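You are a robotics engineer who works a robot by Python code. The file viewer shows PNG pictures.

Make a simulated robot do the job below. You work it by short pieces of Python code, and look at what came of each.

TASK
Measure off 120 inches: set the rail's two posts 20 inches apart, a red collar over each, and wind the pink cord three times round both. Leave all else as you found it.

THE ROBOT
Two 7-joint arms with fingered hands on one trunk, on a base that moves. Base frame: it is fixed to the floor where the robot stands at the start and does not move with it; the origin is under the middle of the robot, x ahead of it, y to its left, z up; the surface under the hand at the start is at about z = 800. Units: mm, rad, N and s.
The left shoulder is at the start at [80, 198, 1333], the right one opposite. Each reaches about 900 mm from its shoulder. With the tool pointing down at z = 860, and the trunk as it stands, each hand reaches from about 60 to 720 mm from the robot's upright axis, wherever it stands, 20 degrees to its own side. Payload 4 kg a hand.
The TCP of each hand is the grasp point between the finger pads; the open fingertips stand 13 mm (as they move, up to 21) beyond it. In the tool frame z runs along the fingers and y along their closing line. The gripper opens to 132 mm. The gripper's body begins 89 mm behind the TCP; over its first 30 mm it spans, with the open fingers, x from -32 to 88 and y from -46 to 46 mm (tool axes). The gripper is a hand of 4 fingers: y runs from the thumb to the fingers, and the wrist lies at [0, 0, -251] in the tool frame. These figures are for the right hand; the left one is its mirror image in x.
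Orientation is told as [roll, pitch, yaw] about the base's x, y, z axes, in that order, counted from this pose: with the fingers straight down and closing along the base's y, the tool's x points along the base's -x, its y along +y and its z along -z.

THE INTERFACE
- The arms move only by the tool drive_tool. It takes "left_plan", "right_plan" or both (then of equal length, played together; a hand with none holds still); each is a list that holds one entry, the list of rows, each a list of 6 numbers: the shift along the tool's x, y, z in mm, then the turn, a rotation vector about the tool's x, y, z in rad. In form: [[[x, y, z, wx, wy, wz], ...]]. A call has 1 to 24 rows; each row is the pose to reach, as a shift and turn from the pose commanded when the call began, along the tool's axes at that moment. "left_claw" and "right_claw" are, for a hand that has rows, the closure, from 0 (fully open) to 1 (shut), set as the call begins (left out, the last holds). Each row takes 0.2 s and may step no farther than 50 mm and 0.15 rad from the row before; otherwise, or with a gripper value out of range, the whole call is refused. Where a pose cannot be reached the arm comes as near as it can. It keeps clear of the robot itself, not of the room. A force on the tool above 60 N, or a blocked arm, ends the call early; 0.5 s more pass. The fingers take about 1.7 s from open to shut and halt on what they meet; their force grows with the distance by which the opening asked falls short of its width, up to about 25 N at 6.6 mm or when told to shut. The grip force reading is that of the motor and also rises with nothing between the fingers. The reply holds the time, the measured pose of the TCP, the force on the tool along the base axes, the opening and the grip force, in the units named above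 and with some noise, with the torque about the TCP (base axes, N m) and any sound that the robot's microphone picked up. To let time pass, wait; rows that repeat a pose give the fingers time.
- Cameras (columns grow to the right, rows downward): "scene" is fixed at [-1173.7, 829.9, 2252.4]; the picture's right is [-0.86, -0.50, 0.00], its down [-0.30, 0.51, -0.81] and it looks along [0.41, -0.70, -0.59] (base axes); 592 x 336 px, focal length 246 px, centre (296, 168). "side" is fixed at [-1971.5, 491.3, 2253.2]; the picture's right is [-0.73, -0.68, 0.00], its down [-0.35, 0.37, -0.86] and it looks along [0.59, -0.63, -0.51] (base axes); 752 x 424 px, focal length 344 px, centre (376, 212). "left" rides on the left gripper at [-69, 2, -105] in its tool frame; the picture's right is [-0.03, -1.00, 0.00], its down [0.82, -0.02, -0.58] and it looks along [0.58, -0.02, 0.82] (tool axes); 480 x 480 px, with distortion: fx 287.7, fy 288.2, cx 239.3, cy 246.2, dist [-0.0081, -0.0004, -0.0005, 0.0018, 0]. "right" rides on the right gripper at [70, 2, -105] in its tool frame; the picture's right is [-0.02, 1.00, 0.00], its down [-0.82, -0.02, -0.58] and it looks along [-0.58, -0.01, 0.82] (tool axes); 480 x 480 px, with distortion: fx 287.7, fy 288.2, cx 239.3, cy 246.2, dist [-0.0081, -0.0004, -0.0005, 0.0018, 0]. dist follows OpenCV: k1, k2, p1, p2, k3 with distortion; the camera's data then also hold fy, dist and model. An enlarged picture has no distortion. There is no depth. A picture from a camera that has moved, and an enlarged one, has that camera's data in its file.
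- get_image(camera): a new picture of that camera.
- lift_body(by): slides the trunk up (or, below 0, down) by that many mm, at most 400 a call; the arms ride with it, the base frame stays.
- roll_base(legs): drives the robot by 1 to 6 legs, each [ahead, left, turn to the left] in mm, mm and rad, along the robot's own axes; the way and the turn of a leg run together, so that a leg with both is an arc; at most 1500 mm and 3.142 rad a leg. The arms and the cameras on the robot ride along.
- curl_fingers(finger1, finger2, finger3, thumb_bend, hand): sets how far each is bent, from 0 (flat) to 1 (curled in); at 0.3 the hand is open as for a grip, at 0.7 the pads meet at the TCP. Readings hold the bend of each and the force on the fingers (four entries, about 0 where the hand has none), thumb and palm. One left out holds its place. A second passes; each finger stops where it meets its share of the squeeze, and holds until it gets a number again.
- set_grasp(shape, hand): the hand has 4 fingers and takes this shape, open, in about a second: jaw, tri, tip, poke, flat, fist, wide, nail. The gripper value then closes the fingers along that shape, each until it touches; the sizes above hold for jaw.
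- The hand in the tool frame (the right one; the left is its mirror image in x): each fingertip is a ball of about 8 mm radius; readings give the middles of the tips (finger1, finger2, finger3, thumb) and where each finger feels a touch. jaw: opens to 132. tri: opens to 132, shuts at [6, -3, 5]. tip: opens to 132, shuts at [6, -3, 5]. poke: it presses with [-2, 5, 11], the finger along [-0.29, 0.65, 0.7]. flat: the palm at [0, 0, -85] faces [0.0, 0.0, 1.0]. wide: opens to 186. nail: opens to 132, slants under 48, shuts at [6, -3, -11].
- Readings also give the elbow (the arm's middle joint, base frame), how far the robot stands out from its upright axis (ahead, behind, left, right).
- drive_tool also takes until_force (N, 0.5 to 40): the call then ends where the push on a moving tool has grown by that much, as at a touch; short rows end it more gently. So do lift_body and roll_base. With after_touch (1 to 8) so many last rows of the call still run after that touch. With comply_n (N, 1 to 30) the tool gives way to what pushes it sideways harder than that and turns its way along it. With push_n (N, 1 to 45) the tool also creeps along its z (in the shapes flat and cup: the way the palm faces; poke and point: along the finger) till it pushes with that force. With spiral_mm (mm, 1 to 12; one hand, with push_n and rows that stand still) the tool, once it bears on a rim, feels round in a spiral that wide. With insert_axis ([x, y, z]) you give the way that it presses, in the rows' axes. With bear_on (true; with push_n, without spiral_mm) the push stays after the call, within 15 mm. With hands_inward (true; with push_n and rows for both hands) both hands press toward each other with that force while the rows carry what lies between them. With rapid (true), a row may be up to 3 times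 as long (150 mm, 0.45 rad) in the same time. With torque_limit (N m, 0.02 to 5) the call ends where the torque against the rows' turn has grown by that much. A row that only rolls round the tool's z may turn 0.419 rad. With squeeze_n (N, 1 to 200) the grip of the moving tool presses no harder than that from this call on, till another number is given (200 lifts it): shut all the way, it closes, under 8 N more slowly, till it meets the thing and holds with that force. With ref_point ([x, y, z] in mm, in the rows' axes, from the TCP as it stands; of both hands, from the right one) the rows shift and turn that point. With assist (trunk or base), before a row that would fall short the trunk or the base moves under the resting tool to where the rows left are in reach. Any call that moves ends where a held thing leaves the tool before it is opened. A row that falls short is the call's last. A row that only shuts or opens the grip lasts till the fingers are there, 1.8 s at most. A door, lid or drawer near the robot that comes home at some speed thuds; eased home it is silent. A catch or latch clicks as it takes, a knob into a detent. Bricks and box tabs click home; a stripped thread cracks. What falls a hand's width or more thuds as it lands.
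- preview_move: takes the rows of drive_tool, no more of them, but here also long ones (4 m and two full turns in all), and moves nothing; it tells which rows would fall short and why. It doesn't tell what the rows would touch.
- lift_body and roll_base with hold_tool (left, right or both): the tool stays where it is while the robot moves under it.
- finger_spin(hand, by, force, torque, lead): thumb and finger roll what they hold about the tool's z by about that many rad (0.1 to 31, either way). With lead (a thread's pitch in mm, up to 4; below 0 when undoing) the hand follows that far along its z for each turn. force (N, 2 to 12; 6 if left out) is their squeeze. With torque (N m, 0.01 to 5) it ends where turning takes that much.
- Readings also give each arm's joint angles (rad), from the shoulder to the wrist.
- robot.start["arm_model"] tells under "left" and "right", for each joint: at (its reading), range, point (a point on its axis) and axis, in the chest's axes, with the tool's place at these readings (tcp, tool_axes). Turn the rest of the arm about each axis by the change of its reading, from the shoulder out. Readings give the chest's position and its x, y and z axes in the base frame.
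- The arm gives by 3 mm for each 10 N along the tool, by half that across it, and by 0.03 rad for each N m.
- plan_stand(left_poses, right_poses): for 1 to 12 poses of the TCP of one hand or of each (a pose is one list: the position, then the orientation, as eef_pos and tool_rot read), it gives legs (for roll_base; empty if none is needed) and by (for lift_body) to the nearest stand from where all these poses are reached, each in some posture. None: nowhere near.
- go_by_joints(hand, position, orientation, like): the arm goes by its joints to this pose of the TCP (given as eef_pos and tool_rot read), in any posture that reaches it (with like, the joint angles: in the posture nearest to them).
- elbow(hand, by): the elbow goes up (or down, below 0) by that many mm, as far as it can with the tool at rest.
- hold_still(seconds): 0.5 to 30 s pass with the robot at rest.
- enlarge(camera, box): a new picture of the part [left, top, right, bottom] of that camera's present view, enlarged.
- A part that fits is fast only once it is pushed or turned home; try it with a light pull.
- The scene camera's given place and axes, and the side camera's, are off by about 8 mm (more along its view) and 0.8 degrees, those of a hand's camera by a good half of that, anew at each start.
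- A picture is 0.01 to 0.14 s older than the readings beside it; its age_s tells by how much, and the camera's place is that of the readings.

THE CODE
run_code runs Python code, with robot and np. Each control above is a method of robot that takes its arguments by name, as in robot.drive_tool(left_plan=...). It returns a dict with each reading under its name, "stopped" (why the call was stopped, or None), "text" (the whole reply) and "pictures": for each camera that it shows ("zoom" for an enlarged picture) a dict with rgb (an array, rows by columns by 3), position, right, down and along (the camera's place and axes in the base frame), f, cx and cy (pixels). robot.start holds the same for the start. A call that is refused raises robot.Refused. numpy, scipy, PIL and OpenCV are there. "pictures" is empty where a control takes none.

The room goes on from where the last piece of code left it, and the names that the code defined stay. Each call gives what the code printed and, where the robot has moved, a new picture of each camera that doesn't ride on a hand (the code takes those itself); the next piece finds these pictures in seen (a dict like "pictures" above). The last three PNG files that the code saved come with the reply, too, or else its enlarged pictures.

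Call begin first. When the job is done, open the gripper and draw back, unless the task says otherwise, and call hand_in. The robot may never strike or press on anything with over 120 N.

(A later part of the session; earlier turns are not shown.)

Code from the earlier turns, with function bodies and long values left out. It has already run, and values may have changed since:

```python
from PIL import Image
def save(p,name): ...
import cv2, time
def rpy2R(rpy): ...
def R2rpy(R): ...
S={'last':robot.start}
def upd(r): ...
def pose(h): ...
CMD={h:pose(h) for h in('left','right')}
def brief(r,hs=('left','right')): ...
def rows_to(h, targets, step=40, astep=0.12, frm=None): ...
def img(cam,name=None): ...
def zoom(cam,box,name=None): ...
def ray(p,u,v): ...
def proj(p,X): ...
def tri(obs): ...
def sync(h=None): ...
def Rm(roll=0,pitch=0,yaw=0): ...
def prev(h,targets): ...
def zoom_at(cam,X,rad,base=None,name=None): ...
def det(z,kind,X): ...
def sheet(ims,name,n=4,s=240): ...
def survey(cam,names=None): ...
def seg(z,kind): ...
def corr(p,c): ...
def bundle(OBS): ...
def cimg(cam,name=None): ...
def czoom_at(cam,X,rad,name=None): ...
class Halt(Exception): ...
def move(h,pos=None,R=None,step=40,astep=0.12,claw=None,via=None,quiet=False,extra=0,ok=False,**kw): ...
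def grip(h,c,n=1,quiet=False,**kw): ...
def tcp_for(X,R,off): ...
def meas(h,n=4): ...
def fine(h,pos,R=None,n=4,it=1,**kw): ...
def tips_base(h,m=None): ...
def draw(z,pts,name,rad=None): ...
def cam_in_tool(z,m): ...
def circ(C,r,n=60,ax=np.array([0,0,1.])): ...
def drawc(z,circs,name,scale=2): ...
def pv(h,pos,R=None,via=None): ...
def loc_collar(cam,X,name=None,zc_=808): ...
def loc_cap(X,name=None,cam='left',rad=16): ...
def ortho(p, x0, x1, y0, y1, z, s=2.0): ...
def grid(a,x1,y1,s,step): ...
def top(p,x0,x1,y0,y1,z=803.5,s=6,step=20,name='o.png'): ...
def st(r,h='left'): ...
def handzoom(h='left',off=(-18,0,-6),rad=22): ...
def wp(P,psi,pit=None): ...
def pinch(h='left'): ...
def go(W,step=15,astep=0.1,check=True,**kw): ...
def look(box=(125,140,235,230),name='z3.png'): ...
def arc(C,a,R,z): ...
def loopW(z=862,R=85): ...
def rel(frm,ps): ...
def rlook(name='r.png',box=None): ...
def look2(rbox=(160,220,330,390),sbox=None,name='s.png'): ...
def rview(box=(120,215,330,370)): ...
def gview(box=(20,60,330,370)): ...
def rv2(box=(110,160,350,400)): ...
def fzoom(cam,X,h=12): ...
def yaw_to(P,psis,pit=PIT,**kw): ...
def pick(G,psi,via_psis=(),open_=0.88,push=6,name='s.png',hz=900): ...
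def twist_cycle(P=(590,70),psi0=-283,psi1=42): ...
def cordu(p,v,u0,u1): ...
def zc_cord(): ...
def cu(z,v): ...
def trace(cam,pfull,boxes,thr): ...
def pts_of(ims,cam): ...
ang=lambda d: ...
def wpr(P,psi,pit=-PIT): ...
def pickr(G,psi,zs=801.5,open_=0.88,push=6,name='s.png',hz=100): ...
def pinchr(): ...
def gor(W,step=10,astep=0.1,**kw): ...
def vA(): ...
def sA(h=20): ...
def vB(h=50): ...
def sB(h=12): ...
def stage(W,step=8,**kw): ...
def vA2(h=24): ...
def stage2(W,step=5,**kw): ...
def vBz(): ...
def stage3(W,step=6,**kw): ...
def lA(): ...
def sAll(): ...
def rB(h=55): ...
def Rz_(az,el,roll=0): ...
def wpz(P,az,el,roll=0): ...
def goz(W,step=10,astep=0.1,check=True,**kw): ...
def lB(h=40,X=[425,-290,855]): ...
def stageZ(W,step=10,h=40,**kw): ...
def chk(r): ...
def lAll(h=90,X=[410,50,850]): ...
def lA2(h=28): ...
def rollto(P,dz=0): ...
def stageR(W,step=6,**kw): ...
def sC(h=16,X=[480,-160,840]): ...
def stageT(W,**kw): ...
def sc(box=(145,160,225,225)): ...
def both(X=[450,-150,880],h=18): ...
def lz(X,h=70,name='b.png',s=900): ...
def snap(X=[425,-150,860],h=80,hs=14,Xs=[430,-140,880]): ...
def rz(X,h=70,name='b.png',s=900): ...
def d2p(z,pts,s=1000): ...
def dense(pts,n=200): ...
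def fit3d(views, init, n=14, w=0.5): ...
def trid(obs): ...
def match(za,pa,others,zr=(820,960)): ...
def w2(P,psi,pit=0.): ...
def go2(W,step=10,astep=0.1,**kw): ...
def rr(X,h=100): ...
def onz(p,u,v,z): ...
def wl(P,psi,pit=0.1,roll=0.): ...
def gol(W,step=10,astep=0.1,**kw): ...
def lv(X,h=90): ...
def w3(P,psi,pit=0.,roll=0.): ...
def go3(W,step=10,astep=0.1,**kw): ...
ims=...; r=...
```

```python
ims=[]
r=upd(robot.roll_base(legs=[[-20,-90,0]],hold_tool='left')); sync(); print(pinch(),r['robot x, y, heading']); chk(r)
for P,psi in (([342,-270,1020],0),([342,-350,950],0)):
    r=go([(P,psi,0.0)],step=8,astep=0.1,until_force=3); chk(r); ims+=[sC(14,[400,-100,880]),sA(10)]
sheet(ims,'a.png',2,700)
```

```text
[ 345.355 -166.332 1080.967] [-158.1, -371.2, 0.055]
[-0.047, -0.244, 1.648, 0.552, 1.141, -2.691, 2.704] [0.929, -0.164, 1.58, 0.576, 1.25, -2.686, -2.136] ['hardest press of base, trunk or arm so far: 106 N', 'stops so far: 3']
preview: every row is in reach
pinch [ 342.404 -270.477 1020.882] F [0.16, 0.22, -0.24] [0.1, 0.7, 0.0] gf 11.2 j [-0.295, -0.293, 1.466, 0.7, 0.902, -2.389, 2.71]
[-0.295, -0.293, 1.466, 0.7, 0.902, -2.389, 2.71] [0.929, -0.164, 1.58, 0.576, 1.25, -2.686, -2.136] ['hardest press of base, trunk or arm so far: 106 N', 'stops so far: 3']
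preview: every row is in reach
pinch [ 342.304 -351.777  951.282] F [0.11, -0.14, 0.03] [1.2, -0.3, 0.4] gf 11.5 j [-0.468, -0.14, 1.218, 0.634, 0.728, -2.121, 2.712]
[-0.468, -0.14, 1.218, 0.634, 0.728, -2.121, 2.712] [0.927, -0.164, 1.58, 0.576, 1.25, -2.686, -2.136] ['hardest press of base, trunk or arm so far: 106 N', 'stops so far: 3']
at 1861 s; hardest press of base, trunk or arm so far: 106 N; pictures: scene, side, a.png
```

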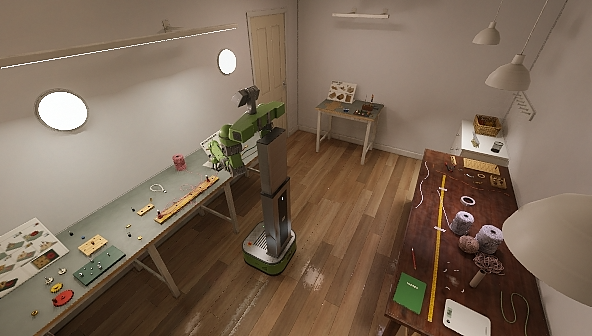

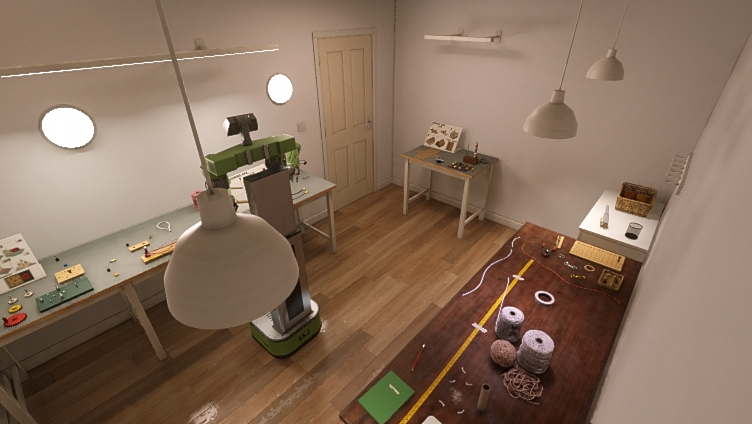

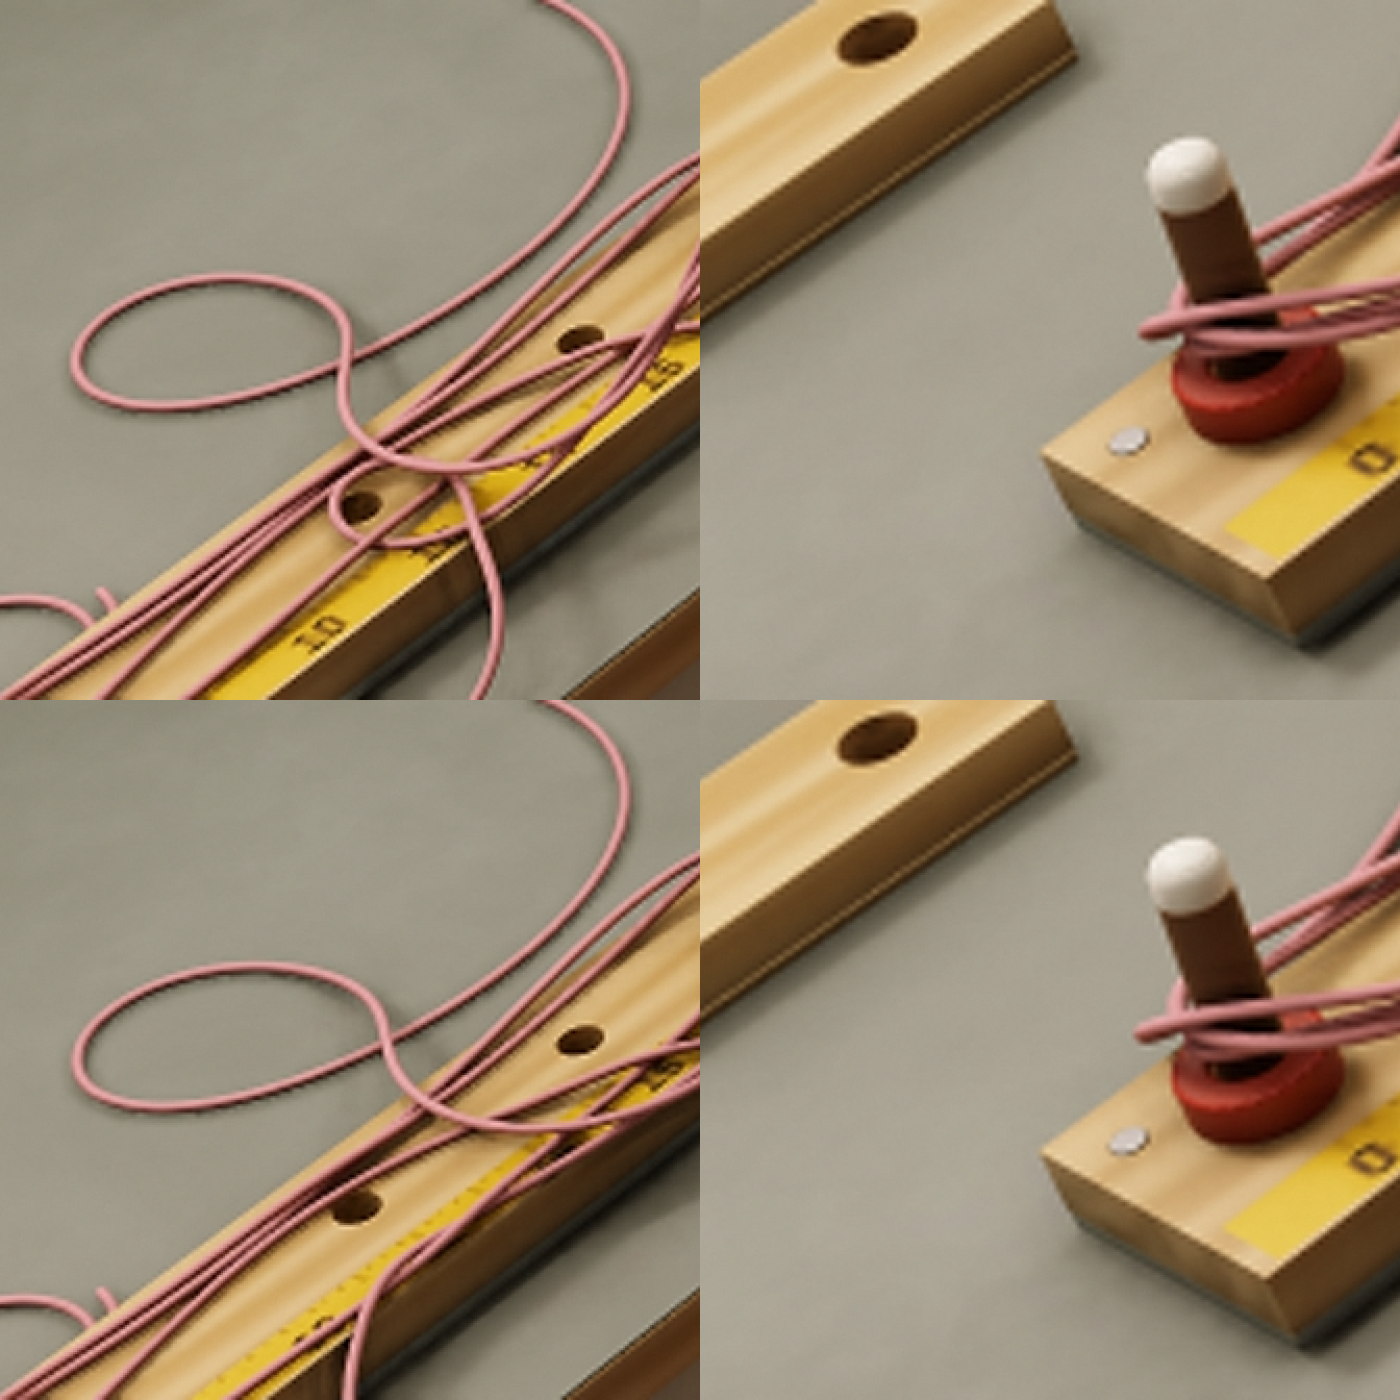

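```python
a=sC(30,[400,-40,850]); Image.fromarray(cv2.resize(a,(1000,1000),interpolation=cv2.INTER_CUBIC)).save('a.png')
a=sC(14,[390,-260,870]); Image.fromarray(cv2.resize(a,(800,800),interpolation=cv2.INTER_CUBIC)).save('b.png')
```

```text
at 1861 s; hardest press of base, trunk or arm so far: 106 N; pictures: a.png, b.png
```

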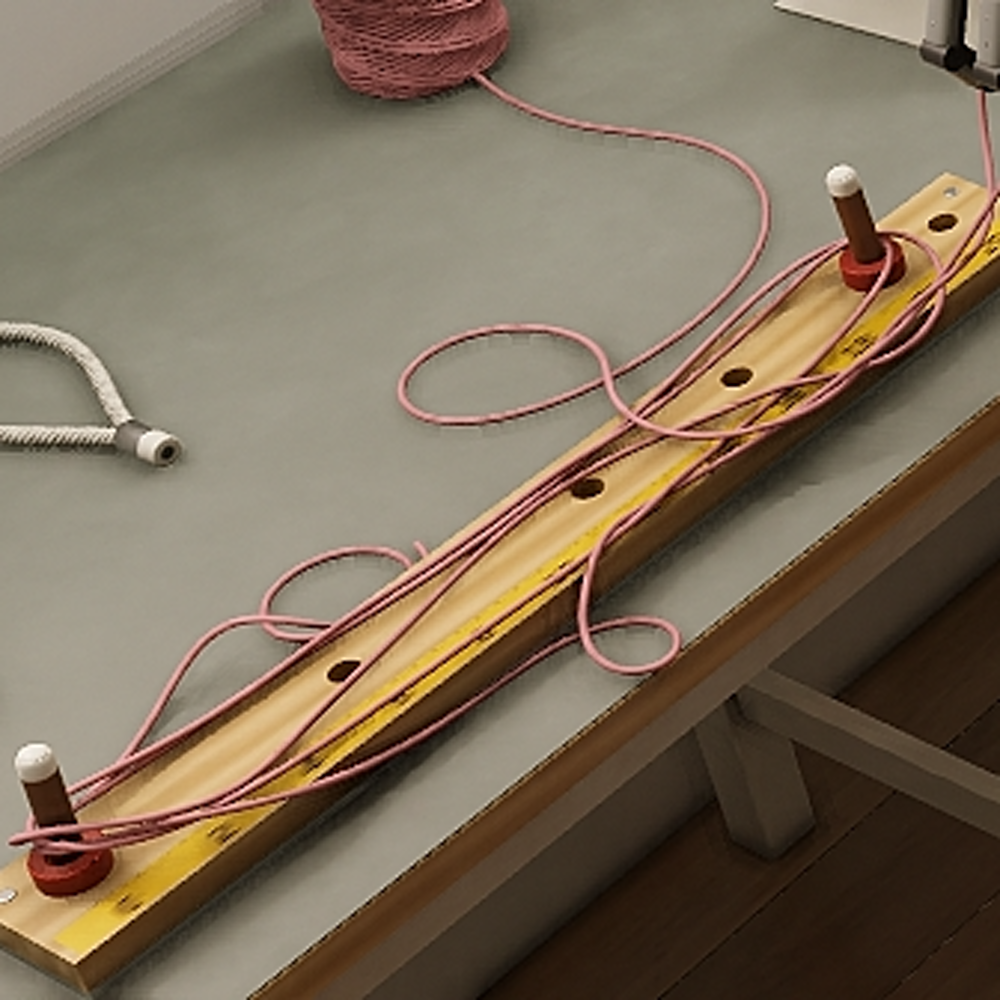

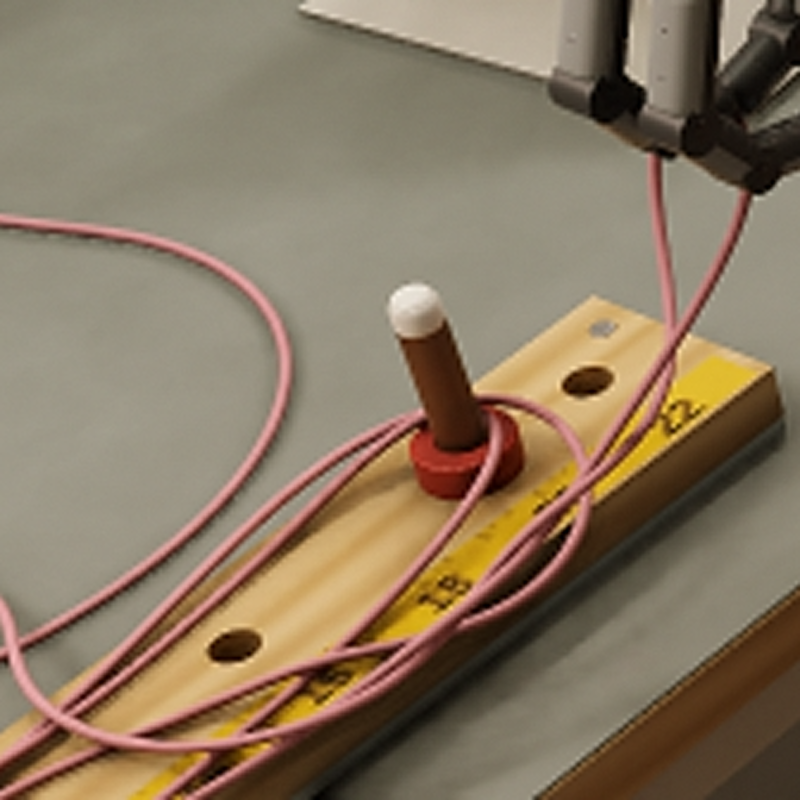

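```python
r=go([([345,-395,935],0,0.1)],step=8,until_force=3)
r=upd(robot.lift_body(by=-90,hold_tool='left')); sync(); print(pinch(),r['chest position'],pinchr()); chk(r)
r=go([([345,-435,880],0),([345,-450,825],0)],step=8,until_force=3); chk(r)
T=wp([345,-452,803],0)
r=move('left',*T,step=4,until_force=2.5,ok=True); sync('left')
a=sC(14,[380,-330,850])
grip('left',0.88,n=5,quiet=True); grip('left',0.8,n=3,quiet=True)
r=move('left',CMD['left'][0]+[0,0,40],step=6,quiet=True)
b=cimg('left')['rgb'][::-1,::-1].copy()
r=move('left',CMD['left'][0]+[0,0,110],step=20,quiet=True,claw=0.2); chk(r)
sheet([a,b,sC(30,[400,-140,850]),sC(14,[380,-330,850])],'a.png',2,700)
```

```text
preview: every row is in reach
pinch [ 345.486 -396.865  936.606] F [0.15, -0.09, -0.31] [0.8, -1.1, 0.5] gf 11.8 j [-0.531, 0.098, 1.073, 0.445, 0.761, -2.101, 2.768]
[ 346.718 -396.022  936.523] [-154.5, -372.6, 1351.6] [ 220.938 -893.646 1022.463]
[-0.527, 0.091, 1.19, 0.456, 0.894, -2.302, 2.896] [0.929, -0.169, 1.501, 0.654, 1.243, -2.676, -2.145] ['hardest press of base, trunk or arm so far: 106 N', 'stops so far: 3']
preview: every row is in reach
pinch [ 344.656 -450.434  824.761] F [0.22, -0.18, 0.15] [-0.5, 0.4, 0.3] gf 11.0 j [-0.609, 0.417, 0.665, 0.349, 0.691, -1.901, 2.73]
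[-0.609, 0.417, 0.665, 0.349, 0.691, -1.901, 2.73] [0.927, -0.171, 1.503, 0.656, 1.243, -2.677, -2.145] ['hardest press of base, trunk or arm so far: 106 N', 'stops so far: 3']
t 1874.4 stopped None
  left pos [326.4, -452.1, 801.0] rot [0.003, 0.155, 0.001] F [-1.0, -0.3, 0.6] T [-0.03, -0.03, -0.01] w 0.0 gf 11.2
[-0.611, 0.323, 1.105, 0.265, 0.922, -2.297, 2.981] [0.927, -0.169, 1.511, 0.648, 1.248, -2.683, -2.14] ['hardest press of base, trunk or arm so far: 106 N', 'stops so far: 3']
at 1881 s; hardest press of base, trunk or arm so far: 106 N; pictures: scene, side, a.png
```

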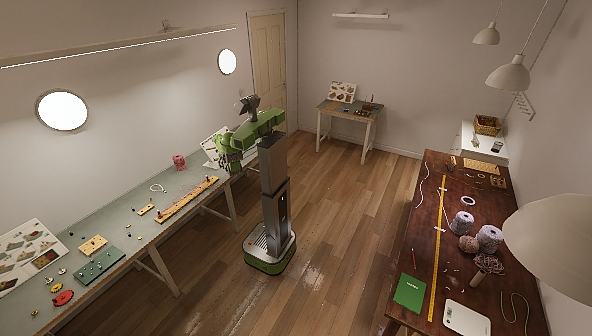

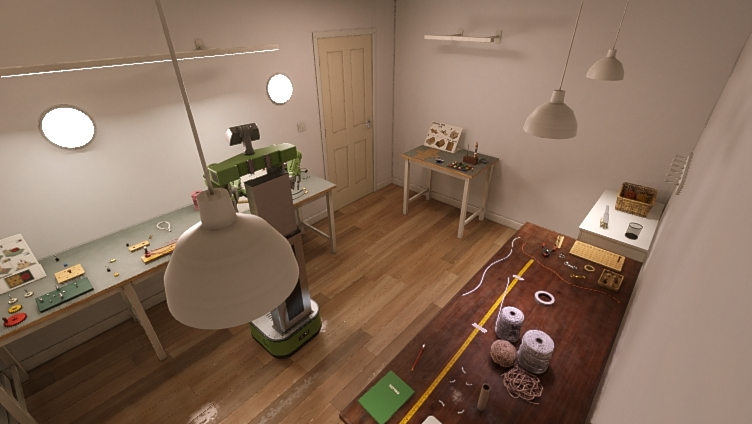

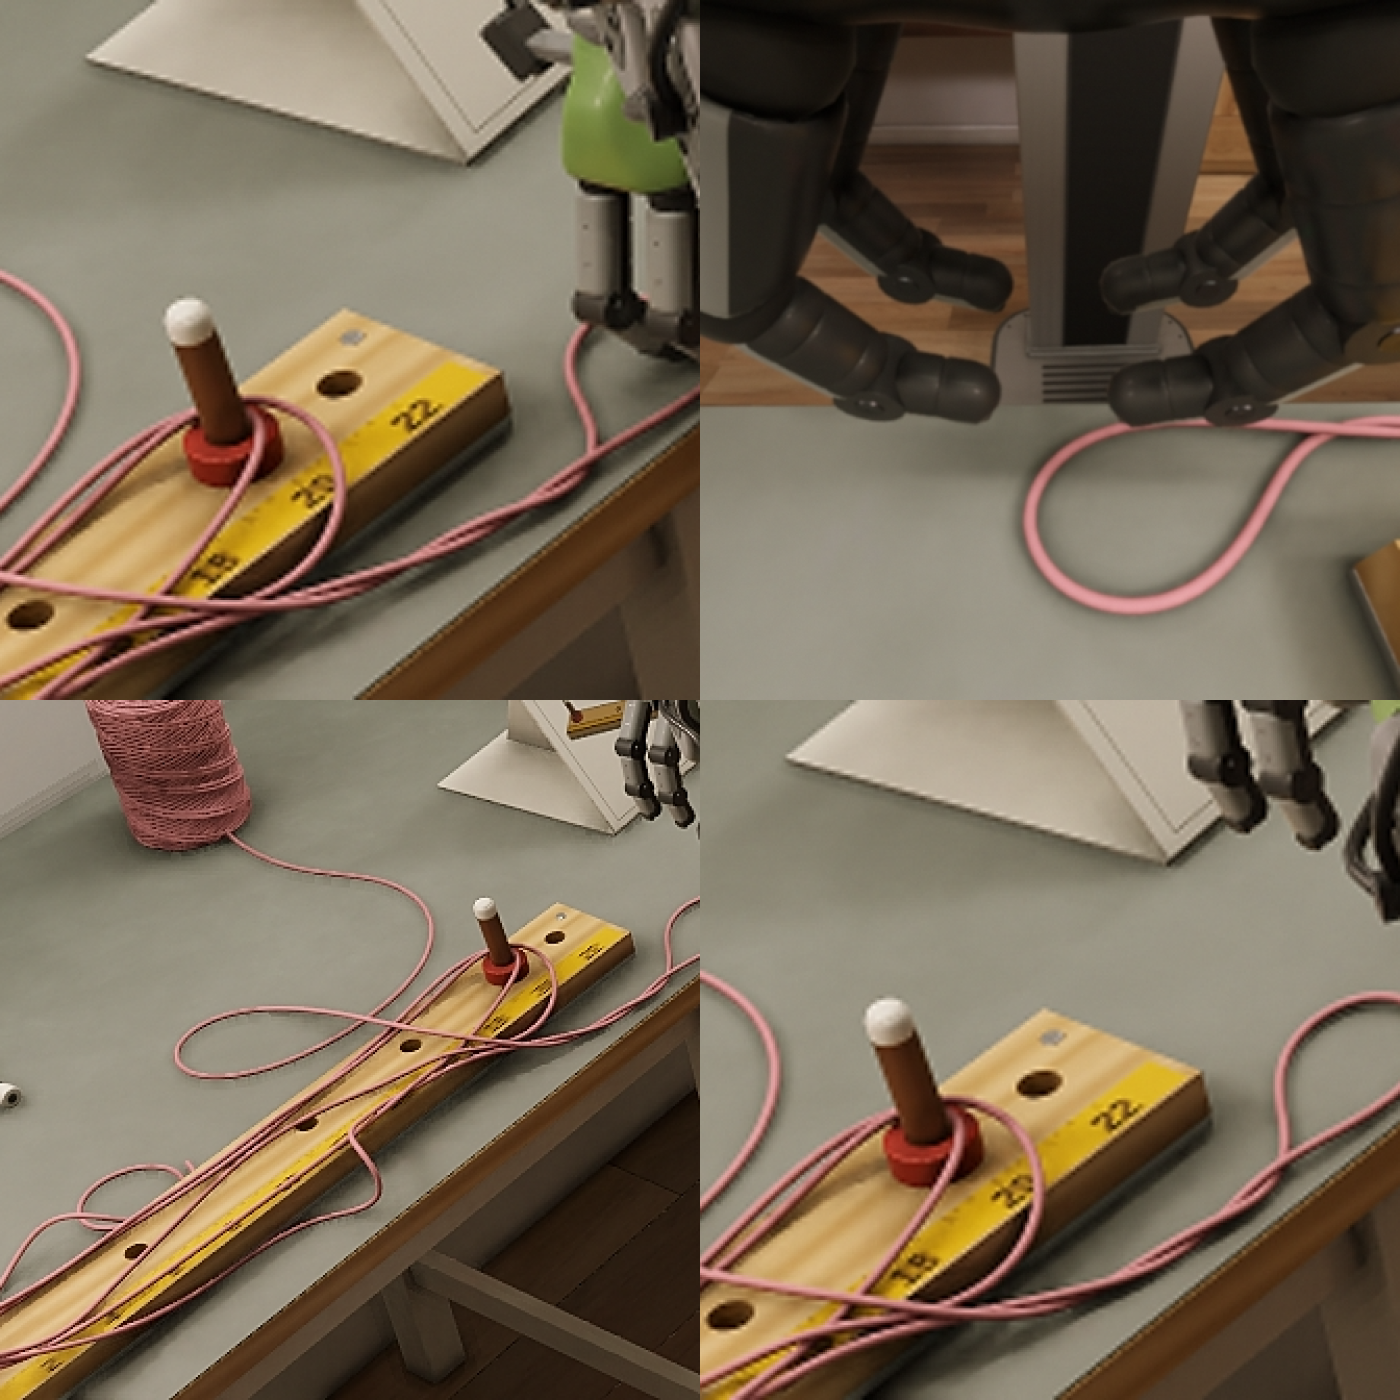

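```python
r=go([([350,-400,980],-90,0.0),([350,-340,980],-175,-0.1)],step=20,astep=0.14); chk(r)
p=cimg('left'); u,v=proj(p,[345,-340,810]); z=zoom('left',[u-150,max(v-150,0),u+150,max(v-150,0)+300])
top(z,290,450,-480,-160,z=806,s=4,step=20,name='a.png')
r=upd(robot.roll_base(legs=[[120,0,0]])); sync(); print(r['robot x, y, heading'],pinch(),pinchr())
r=go([([520,-200,1000],-175,-0.1)],step=20,astep=0.14); chk(r)
p=cimg('left'); top(p,360,700,-400,-60,z=804,s=3,step=20,name='b.png')
```

```text
preview: every row is in reach
pinch [ 350.292 -340.724  979.827] F [-0.18, -0.46, -0.13] [-0.5, -0.3, 0.5] gf 0.0 j [-0.382, 0.216, 0.97, 0.695, 1.119, -2.601, -0.075]
[-0.382, 0.216, 0.97, 0.695, 1.119, -2.601, -0.075] [0.929, -0.171, 1.471, 0.681, 1.225, -2.656, -2.162] ['hardest press of base, trunk or arm so far: 106 N', 'stops so far: 3']
[-36.8, -361.8, 0.054] [ 472.69  -333.18   979.411] [ 343.143 -887.847 1021.182]
preview: every row is in reach
pinch [ 518.129 -199.39   999.955] F [0.49, 0.2, -0.11] [-1.3, -0.1, 0.9] gf 0.1 j [-0.117, 0.319, 0.937, 0.613, 1.065, -2.581, -0.368]
[-0.117, 0.319, 0.937, 0.613, 1.065, -2.581, -0.368] [0.93, -0.173, 1.438, 0.705, 1.208, -2.637, -2.183] ['hardest press of base, trunk or arm so far: 106 N', 'stops so far: 3']
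at 1890 s; hardest press of base, trunk or arm so far: 106 N; pictures: scene, side, a.png, b.png
```

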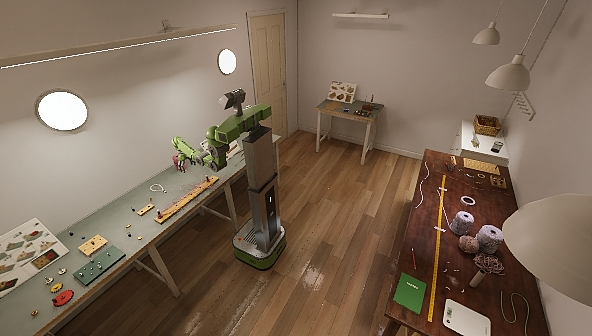

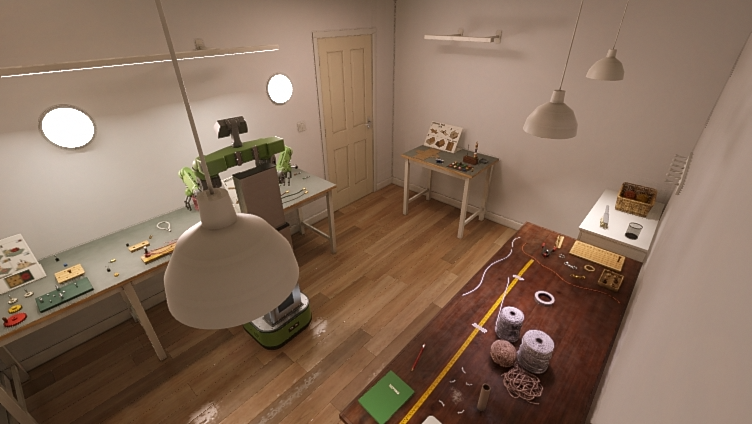

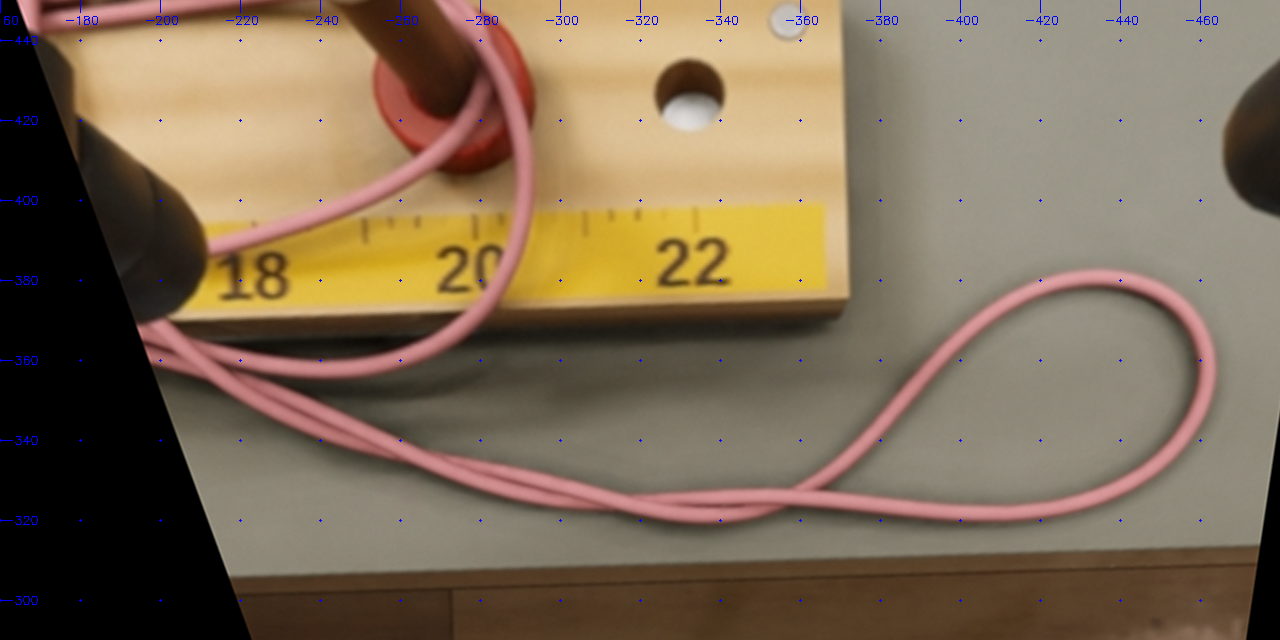

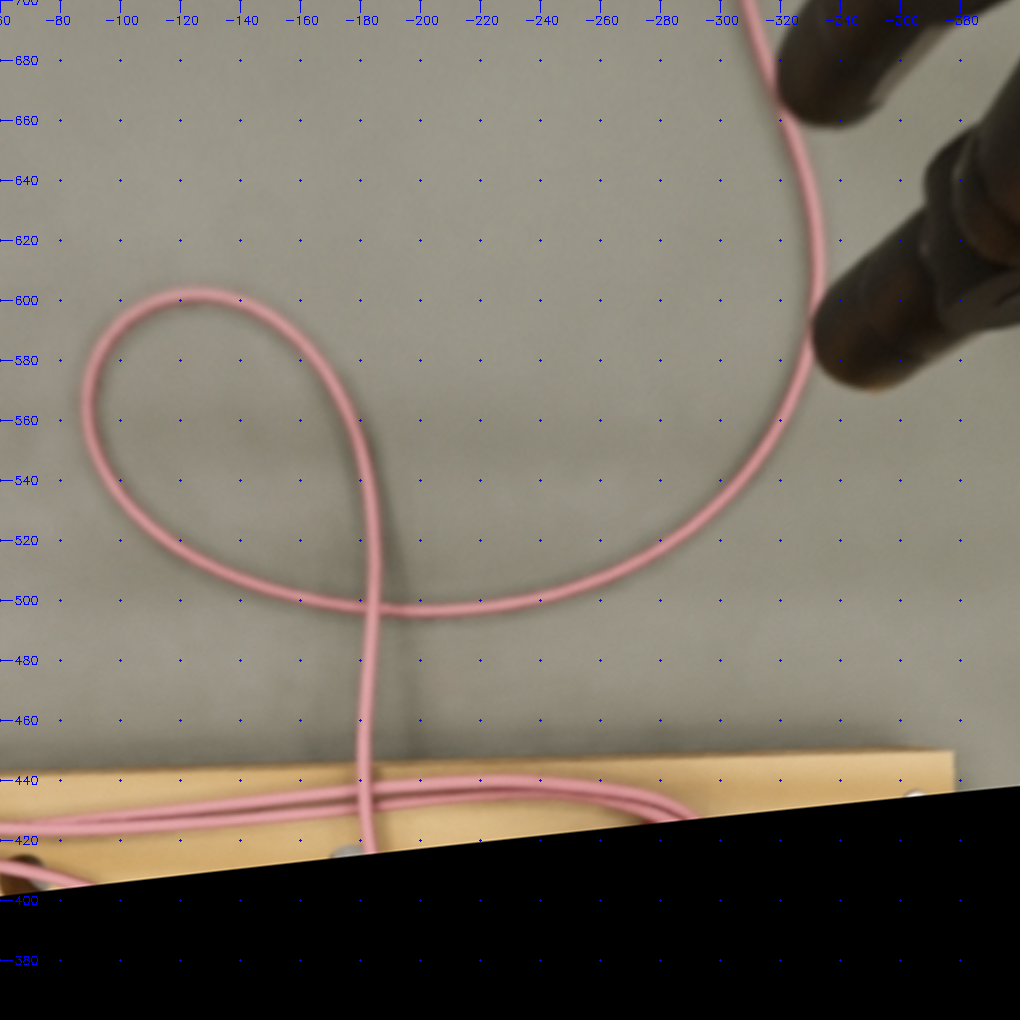

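```python
pick([582,-163],-140); chk(S['last'])
```

```text
preview: every row is in reach
t 1897.5 None pos [596.4, -149.4, 800.8] F [-1.7, -0.9, 7.1] [-0.17, 0.31, 4.55] w 15.9 gf 0.1 ff [2.7, 0.1, 0.0, 0.0, 4.2, 0.1] tips [-17.4, 16.4, -10.9] [-19.4, -15.7, -11.0]
t 1900.3 None pos [596.6, -149.9, 800.9] F [-0.5, -0.5, 5.6] [-0.55, -0.22, 6.07] w 0.0 gf 5.2 ff [3.0, 0.1, 0.0, 0.1, 2.9, 0.0] tips [-18.4, 6.0, -11.7] [-17.9, -7.4, -11.3]
t 1905.2 None pos [592.0, -150.2, 836.1] F [-0.6, 0.3, -0.1] [-0.04, 0.36, 0.06] w 0.0 gf 11.3 ff [0.1, 0.0, 0.0, 0.0, 0.0, 0.0] tips [-18.5, 4.8, -9.5] [-17.7, -7.2, -9.2]
[-0.079, 0.457, 0.405, 0.665, 0.405, -1.682, -0.332]
[-0.079, 0.457, 0.405, 0.665, 0.405, -1.682, -0.332] [0.929, -0.169, 1.436, 0.705, 1.208, -2.635, -2.182] ['hardest press of base, trunk or arm so far: 106 N', 'stops so far: 3']
at 1905 s; hardest press of base, trunk or arm so far: 106 N; pictures: scene, side, s.png
```

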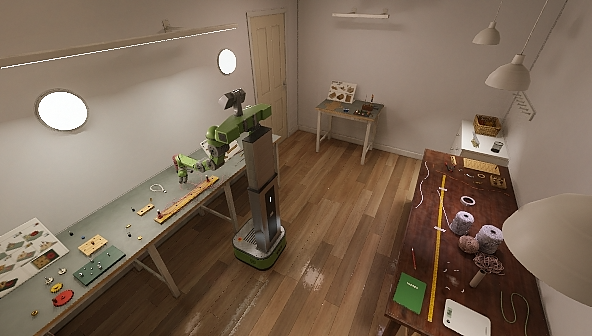

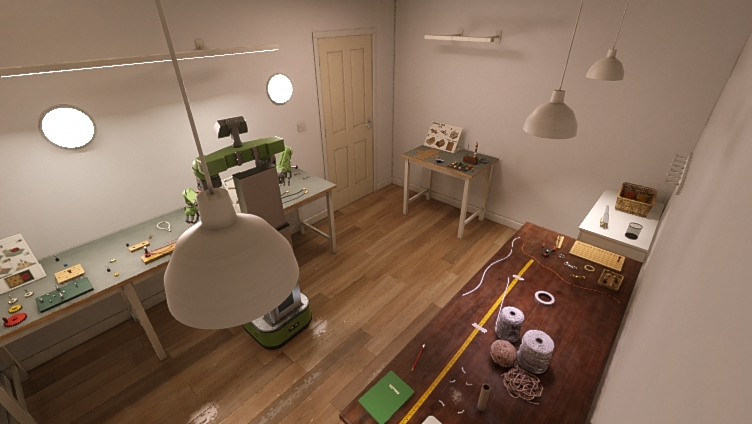

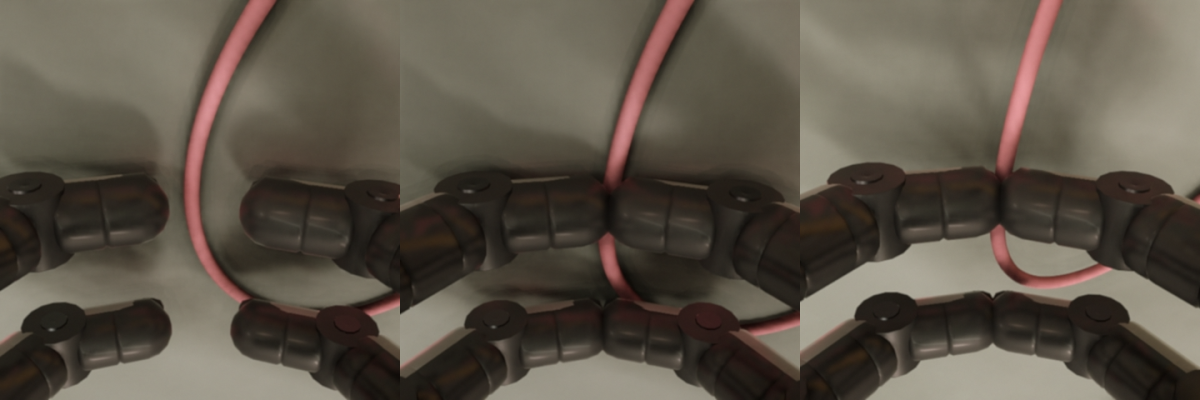

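```python
r=go3([([380,-800,960],88,-0.5,0.)],step=20,astep=0.14); chk(r)
def rV(X=[420,-290,870],h=60): return rr(X,h)
ims=[]
for P,psi in (([530,-220,960],-160),([465,-300,1005],-185)):
    r=go([(P,psi)],step=10,until_force=3); chk(r); ims+=[rV(),sC(18,[430,-280,880])]
sheet(ims,'a.png',2,700)
```

```text
preview: every row is in reach
hook [ 376.9 -798.9  961.2] F [0.21, -0.04, -0.22] j [0.927, 0.093, 1.183, 0.393, 1.545, -2.735, -2.702]
[-0.077, 0.457, 0.393, 0.682, 0.407, -1.688, -0.33] [0.927, 0.093, 1.183, 0.393, 1.545, -2.735, -2.702] ['hardest press of base, trunk or arm so far: 106 N', 'stops so far: 3']
preview: every row is in reach
pinch [ 531.468 -221.423  960.731] F [-0.33, 0.0, 0.01] [0.3, -0.4, -0.1] gf 11.7 j [-0.192, 0.133, 0.85, 0.937, 0.709, -2.217, -0.312]
[-0.192, 0.133, 0.85, 0.937, 0.709, -2.217, -0.312] [0.927, 0.093, 1.182, 0.394, 1.543, -2.735, -2.7] ['hardest press of base, trunk or arm so far: 106 N', 'stops so far: 3']
preview: every row is in reach
pinch [ 466.687 -300.348 1005.892] F [-0.03, 0.2, -0.08] [0.3, 0.1, 0.1] gf 10.9 j [-0.375, -0.084, 1.094, 1.051, 0.906, -2.452, -0.4]
[-0.375, -0.084, 1.094, 1.051, 0.906, -2.452, -0.4] [0.925, 0.094, 1.182, 0.394, 1.543, -2.733, -2.7] ['hardest press of base, trunk or arm so far: 106 N', 'stops so far: 3']
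at 1919 s; hardest press of base, trunk or arm so far: 106 N; pictures: scene, side, a.png
```

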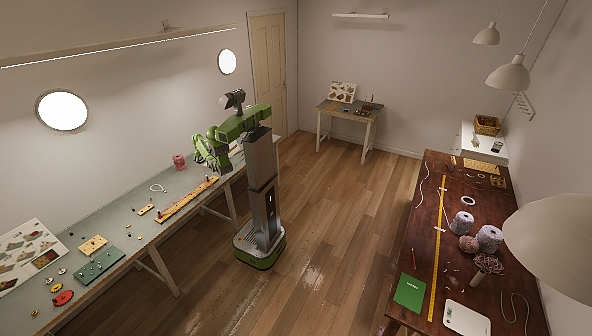

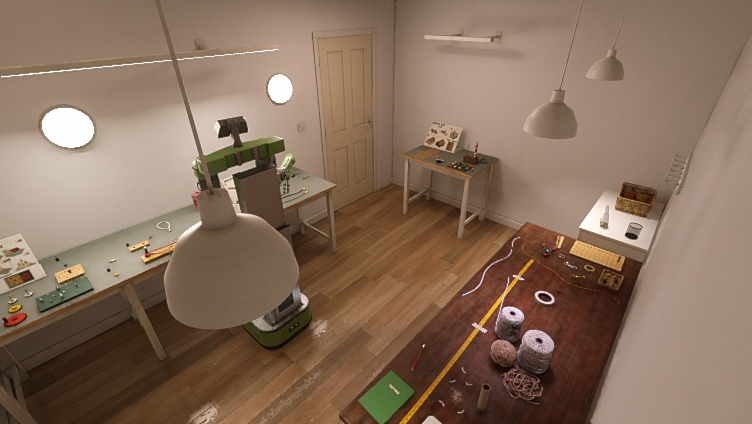

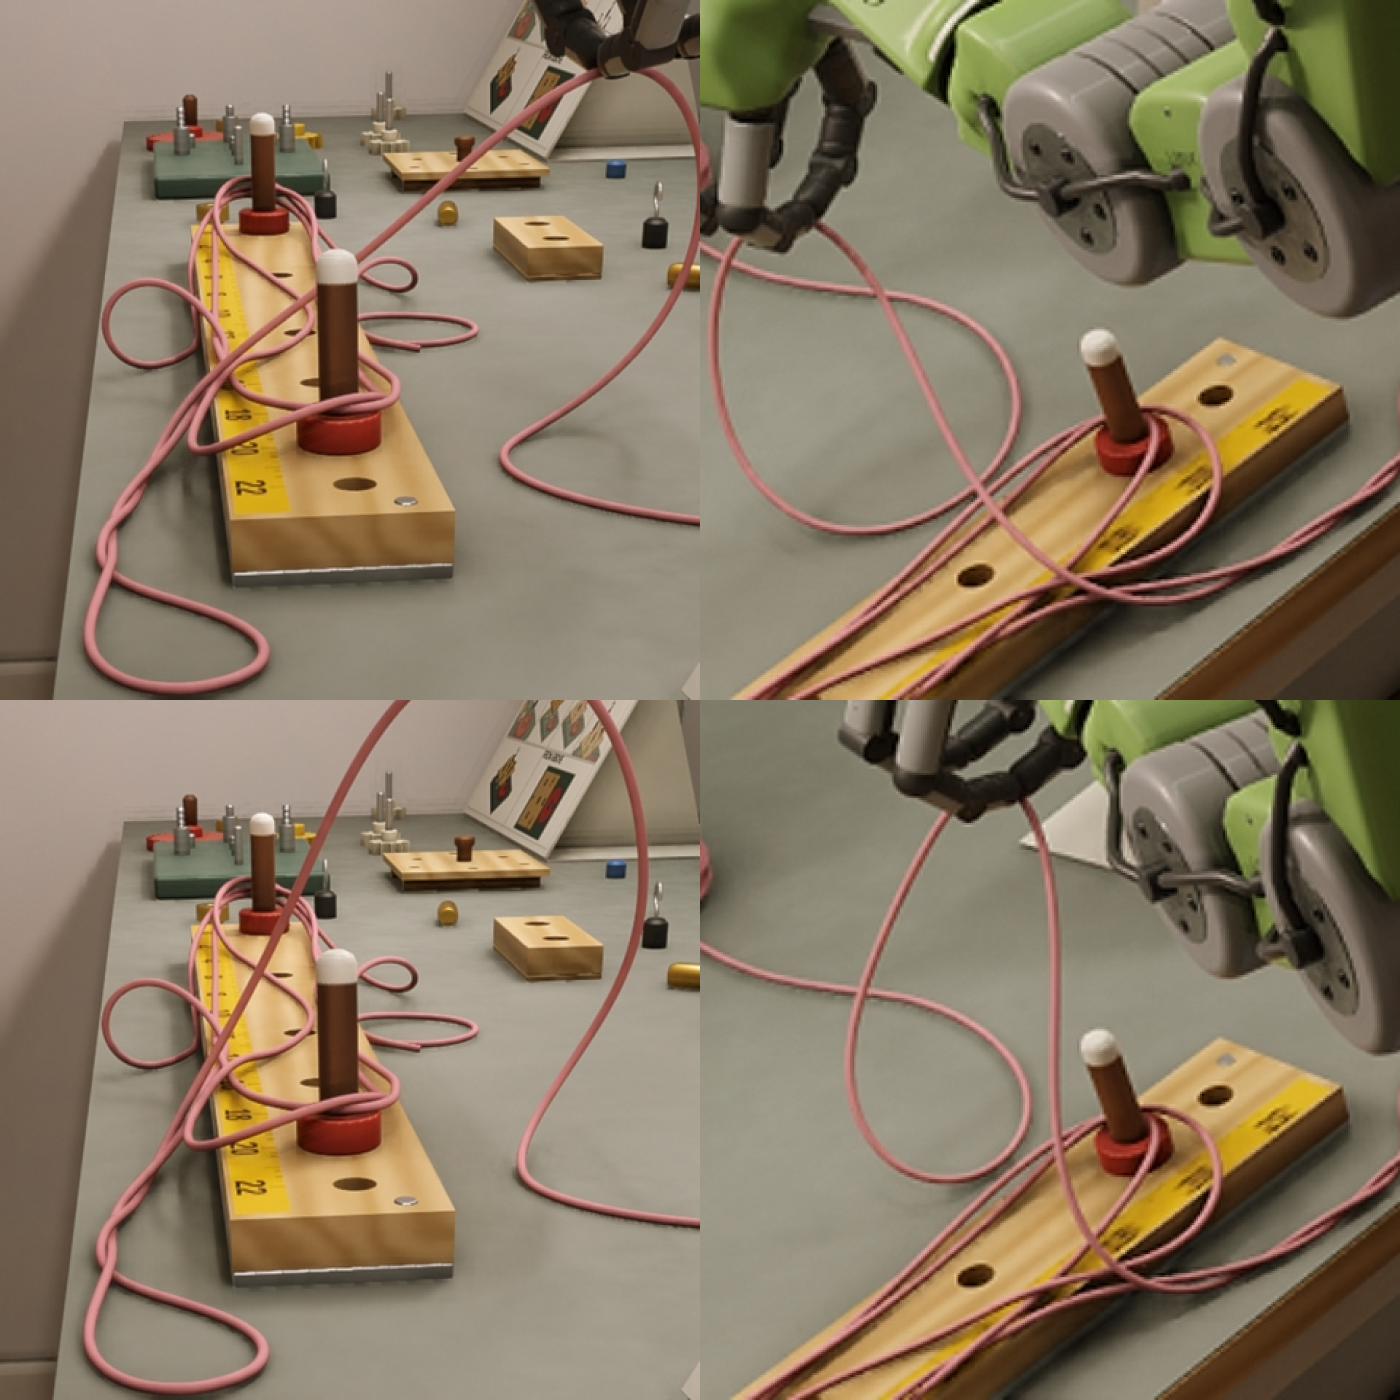

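```python
ims=[]
r=upd(robot.roll_base(legs=[[-60,-40,0]],hold_tool='left')); sync(); print(pinch(),r['robot x, y, heading']); chk(r)
for P,psi in (([425,-365,990],-200),([405,-410,920],-200)):
    r=go([(P,psi)],step=8,until_force=3); chk(r); ims+=[rV(h=80),sC(18,[430,-280,880])]
sheet(ims,'a.png',2,700)
```

```text
[ 467.287 -299.248 1005.492] [-98.3, -405.9, 0.053]
[-0.251, 0.133, 0.948, 0.937, 0.862, -2.361, -0.578] [0.925, 0.093, 1.183, 0.394, 1.543, -2.733, -2.7] ['hardest press of base, trunk or arm so far: 106 N', 'stops so far: 3']
preview: every row is in reach
pinch [ 425.165 -365.787  990.156] F [-0.09, 0.31, 0.38] [0.2, 0.7, 0.2] gf 11.1 j [-0.398, 0.014, 0.976, 1.033, 0.881, -2.354, -0.698]
[-0.398, 0.014, 0.976, 1.033, 0.881, -2.354, -0.698] [0.925, 0.093, 1.183, 0.394, 1.543, -2.733, -2.7] ['hardest press of base, trunk or arm so far: 106 N', 'stops so far: 3']
preview: every row is in reach
pinch [ 404.673 -411.785  920.21 ] F [0.2, -0.23, -0.32] [-0.3, -0.1, 0.9] gf 11.4 j [-0.506, 0.014, 0.812, 1.044, 0.707, -2.108, -0.75]
[-0.506, 0.014, 0.812, 1.044, 0.707, -2.108, -0.75] [0.925, 0.093, 1.183, 0.394, 1.543, -2.733, -2.7] ['hardest press of base, trunk or arm so far: 106 N', 'stops so far: 3']
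at 1930 s; hardest press of base, trunk or arm so far: 106 N; pictures: scene, side, a.png
```

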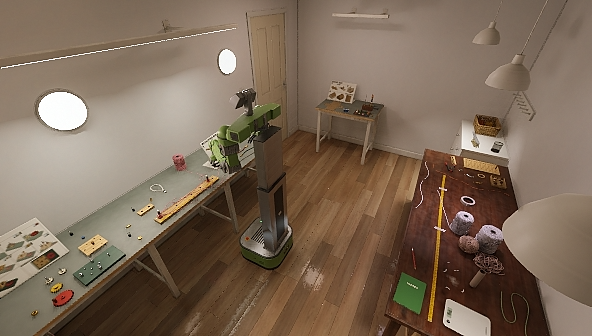

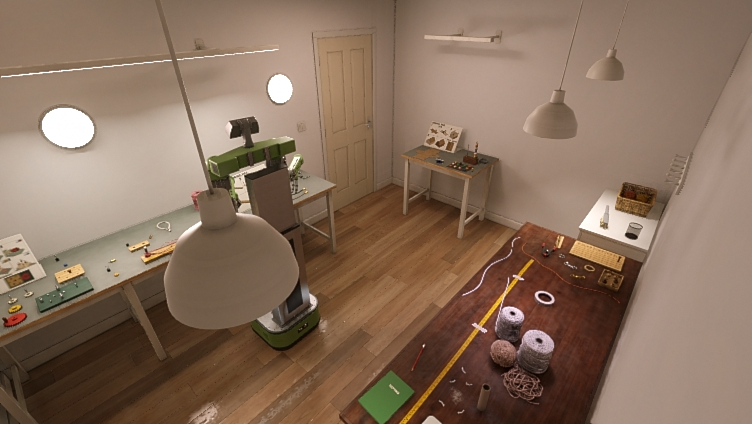

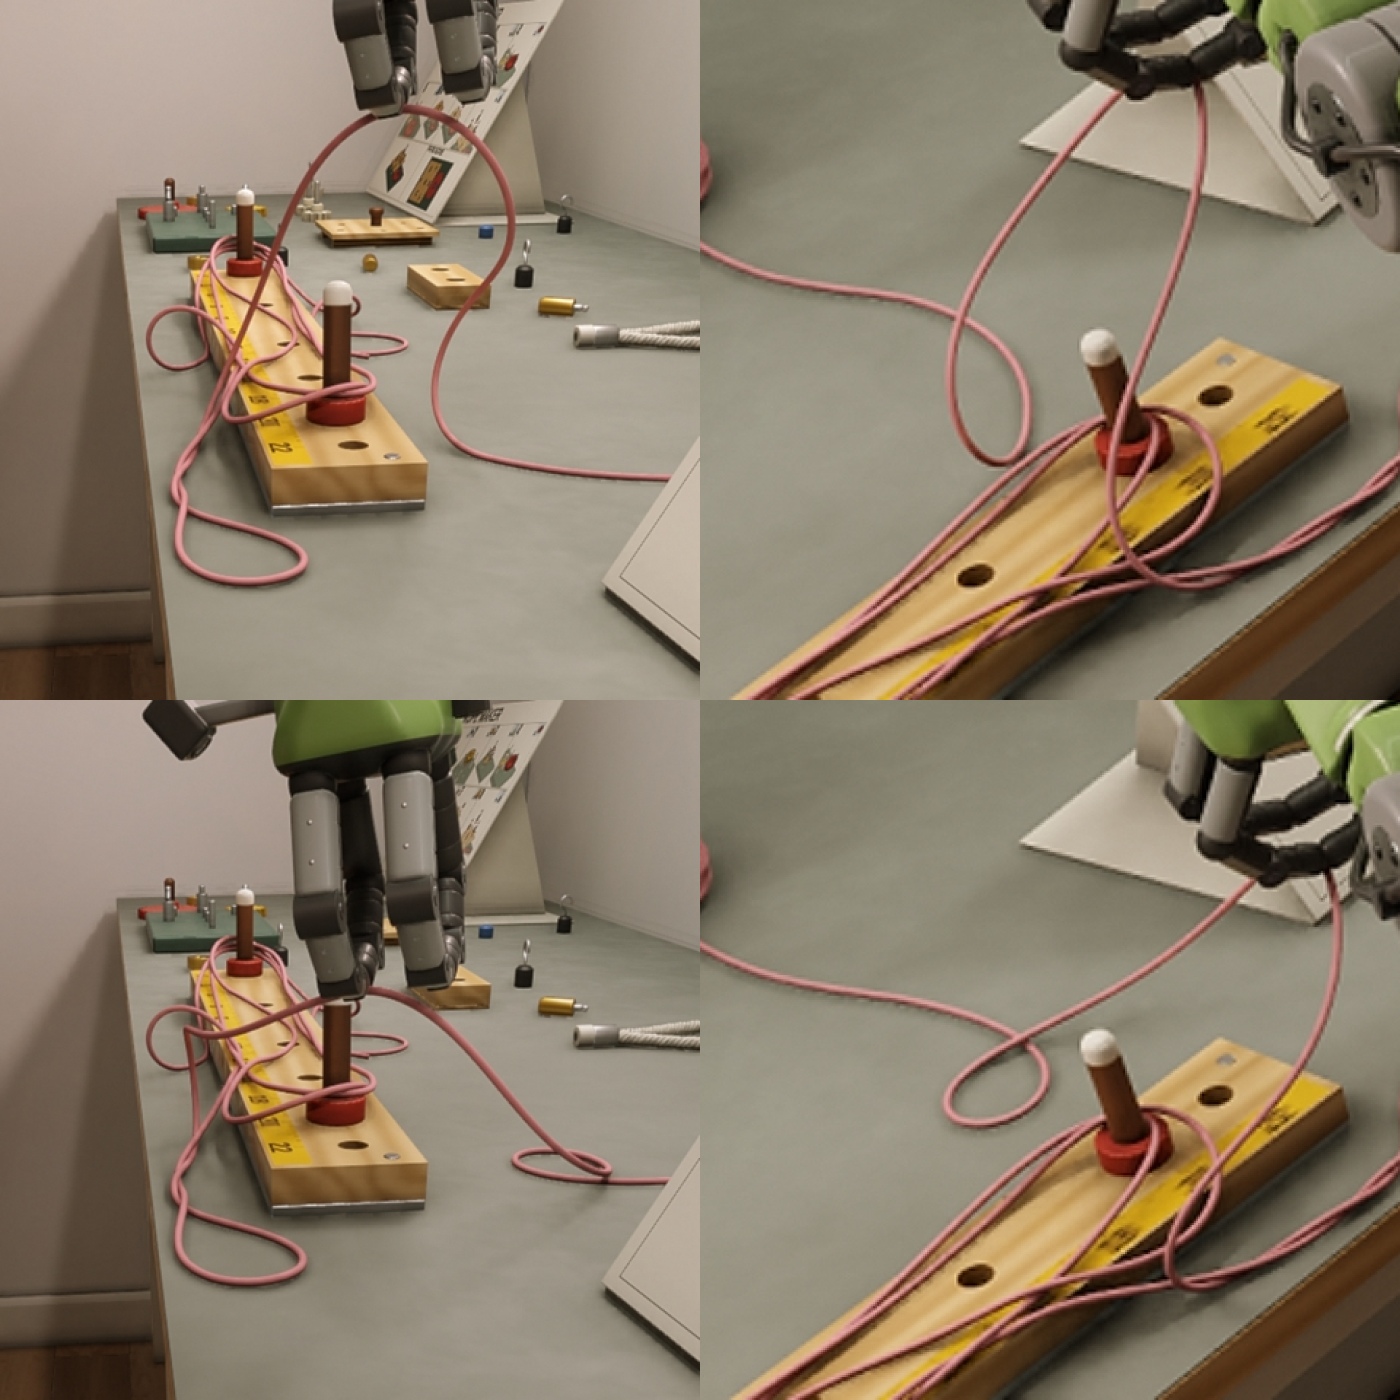

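```python
r=go([([445,-395,880],-190),([475,-378,840],-180)],step=8,until_force=3); chk(r); ims=[rV(h=80)]
r=go([([476,-376,808],-180)],step=5,until_force=3); ims+=[sC(18,[430,-280,880])]
grip('left',0.88,n=5,quiet=True); grip('left',0.8,n=3,quiet=True)
r=move('left',CMD['left'][0]+[0,0,45],step=6,quiet=True)
r=move('left',CMD['left'][0]+[-40,20,120],step=20,quiet=True); grip('left',0.2,n=6,quiet=True); chk(r)
ims+=[rV(h=80),sC(18,[430,-280,880])]
sheet(ims,'a.png',2,700)
```

```text
preview: every row is in reach
pinch [ 474.333 -379.516  841.617] F [-0.17, 0.14, -0.31] [0.1, -0.1, 0.2] gf 11.5 j [-0.405, 0.325, 0.496, 0.761, 0.468, -1.717, -0.693]
[-0.405, 0.325, 0.496, 0.761, 0.468, -1.717, -0.693] [0.927, 0.091, 1.183, 0.394, 1.543, -2.735, -2.7] ['hardest press of base, trunk or arm so far: 106 N', 'stops so far: 3']
preview: every row is in reach
pinch [ 476.433 -378.316  807.117] F [-0.17, -0.11, 0.2] [-0.1, 0.1, 0.1] gf 11.8 j [-0.401, 0.379, 0.403, 0.703, 0.412, -1.588, -0.747]
[-0.387, 0.038, 0.956, 0.972, 0.778, -2.283, -0.428] [0.925, 0.093, 1.196, 0.384, 1.548, -2.74, -2.693] ['hardest press of base, trunk or arm so far: 106 N', 'stops so far: 3']
at 1948 s; hardest press of base, trunk or arm so far: 106 N; pictures: scene, side, a.png
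```

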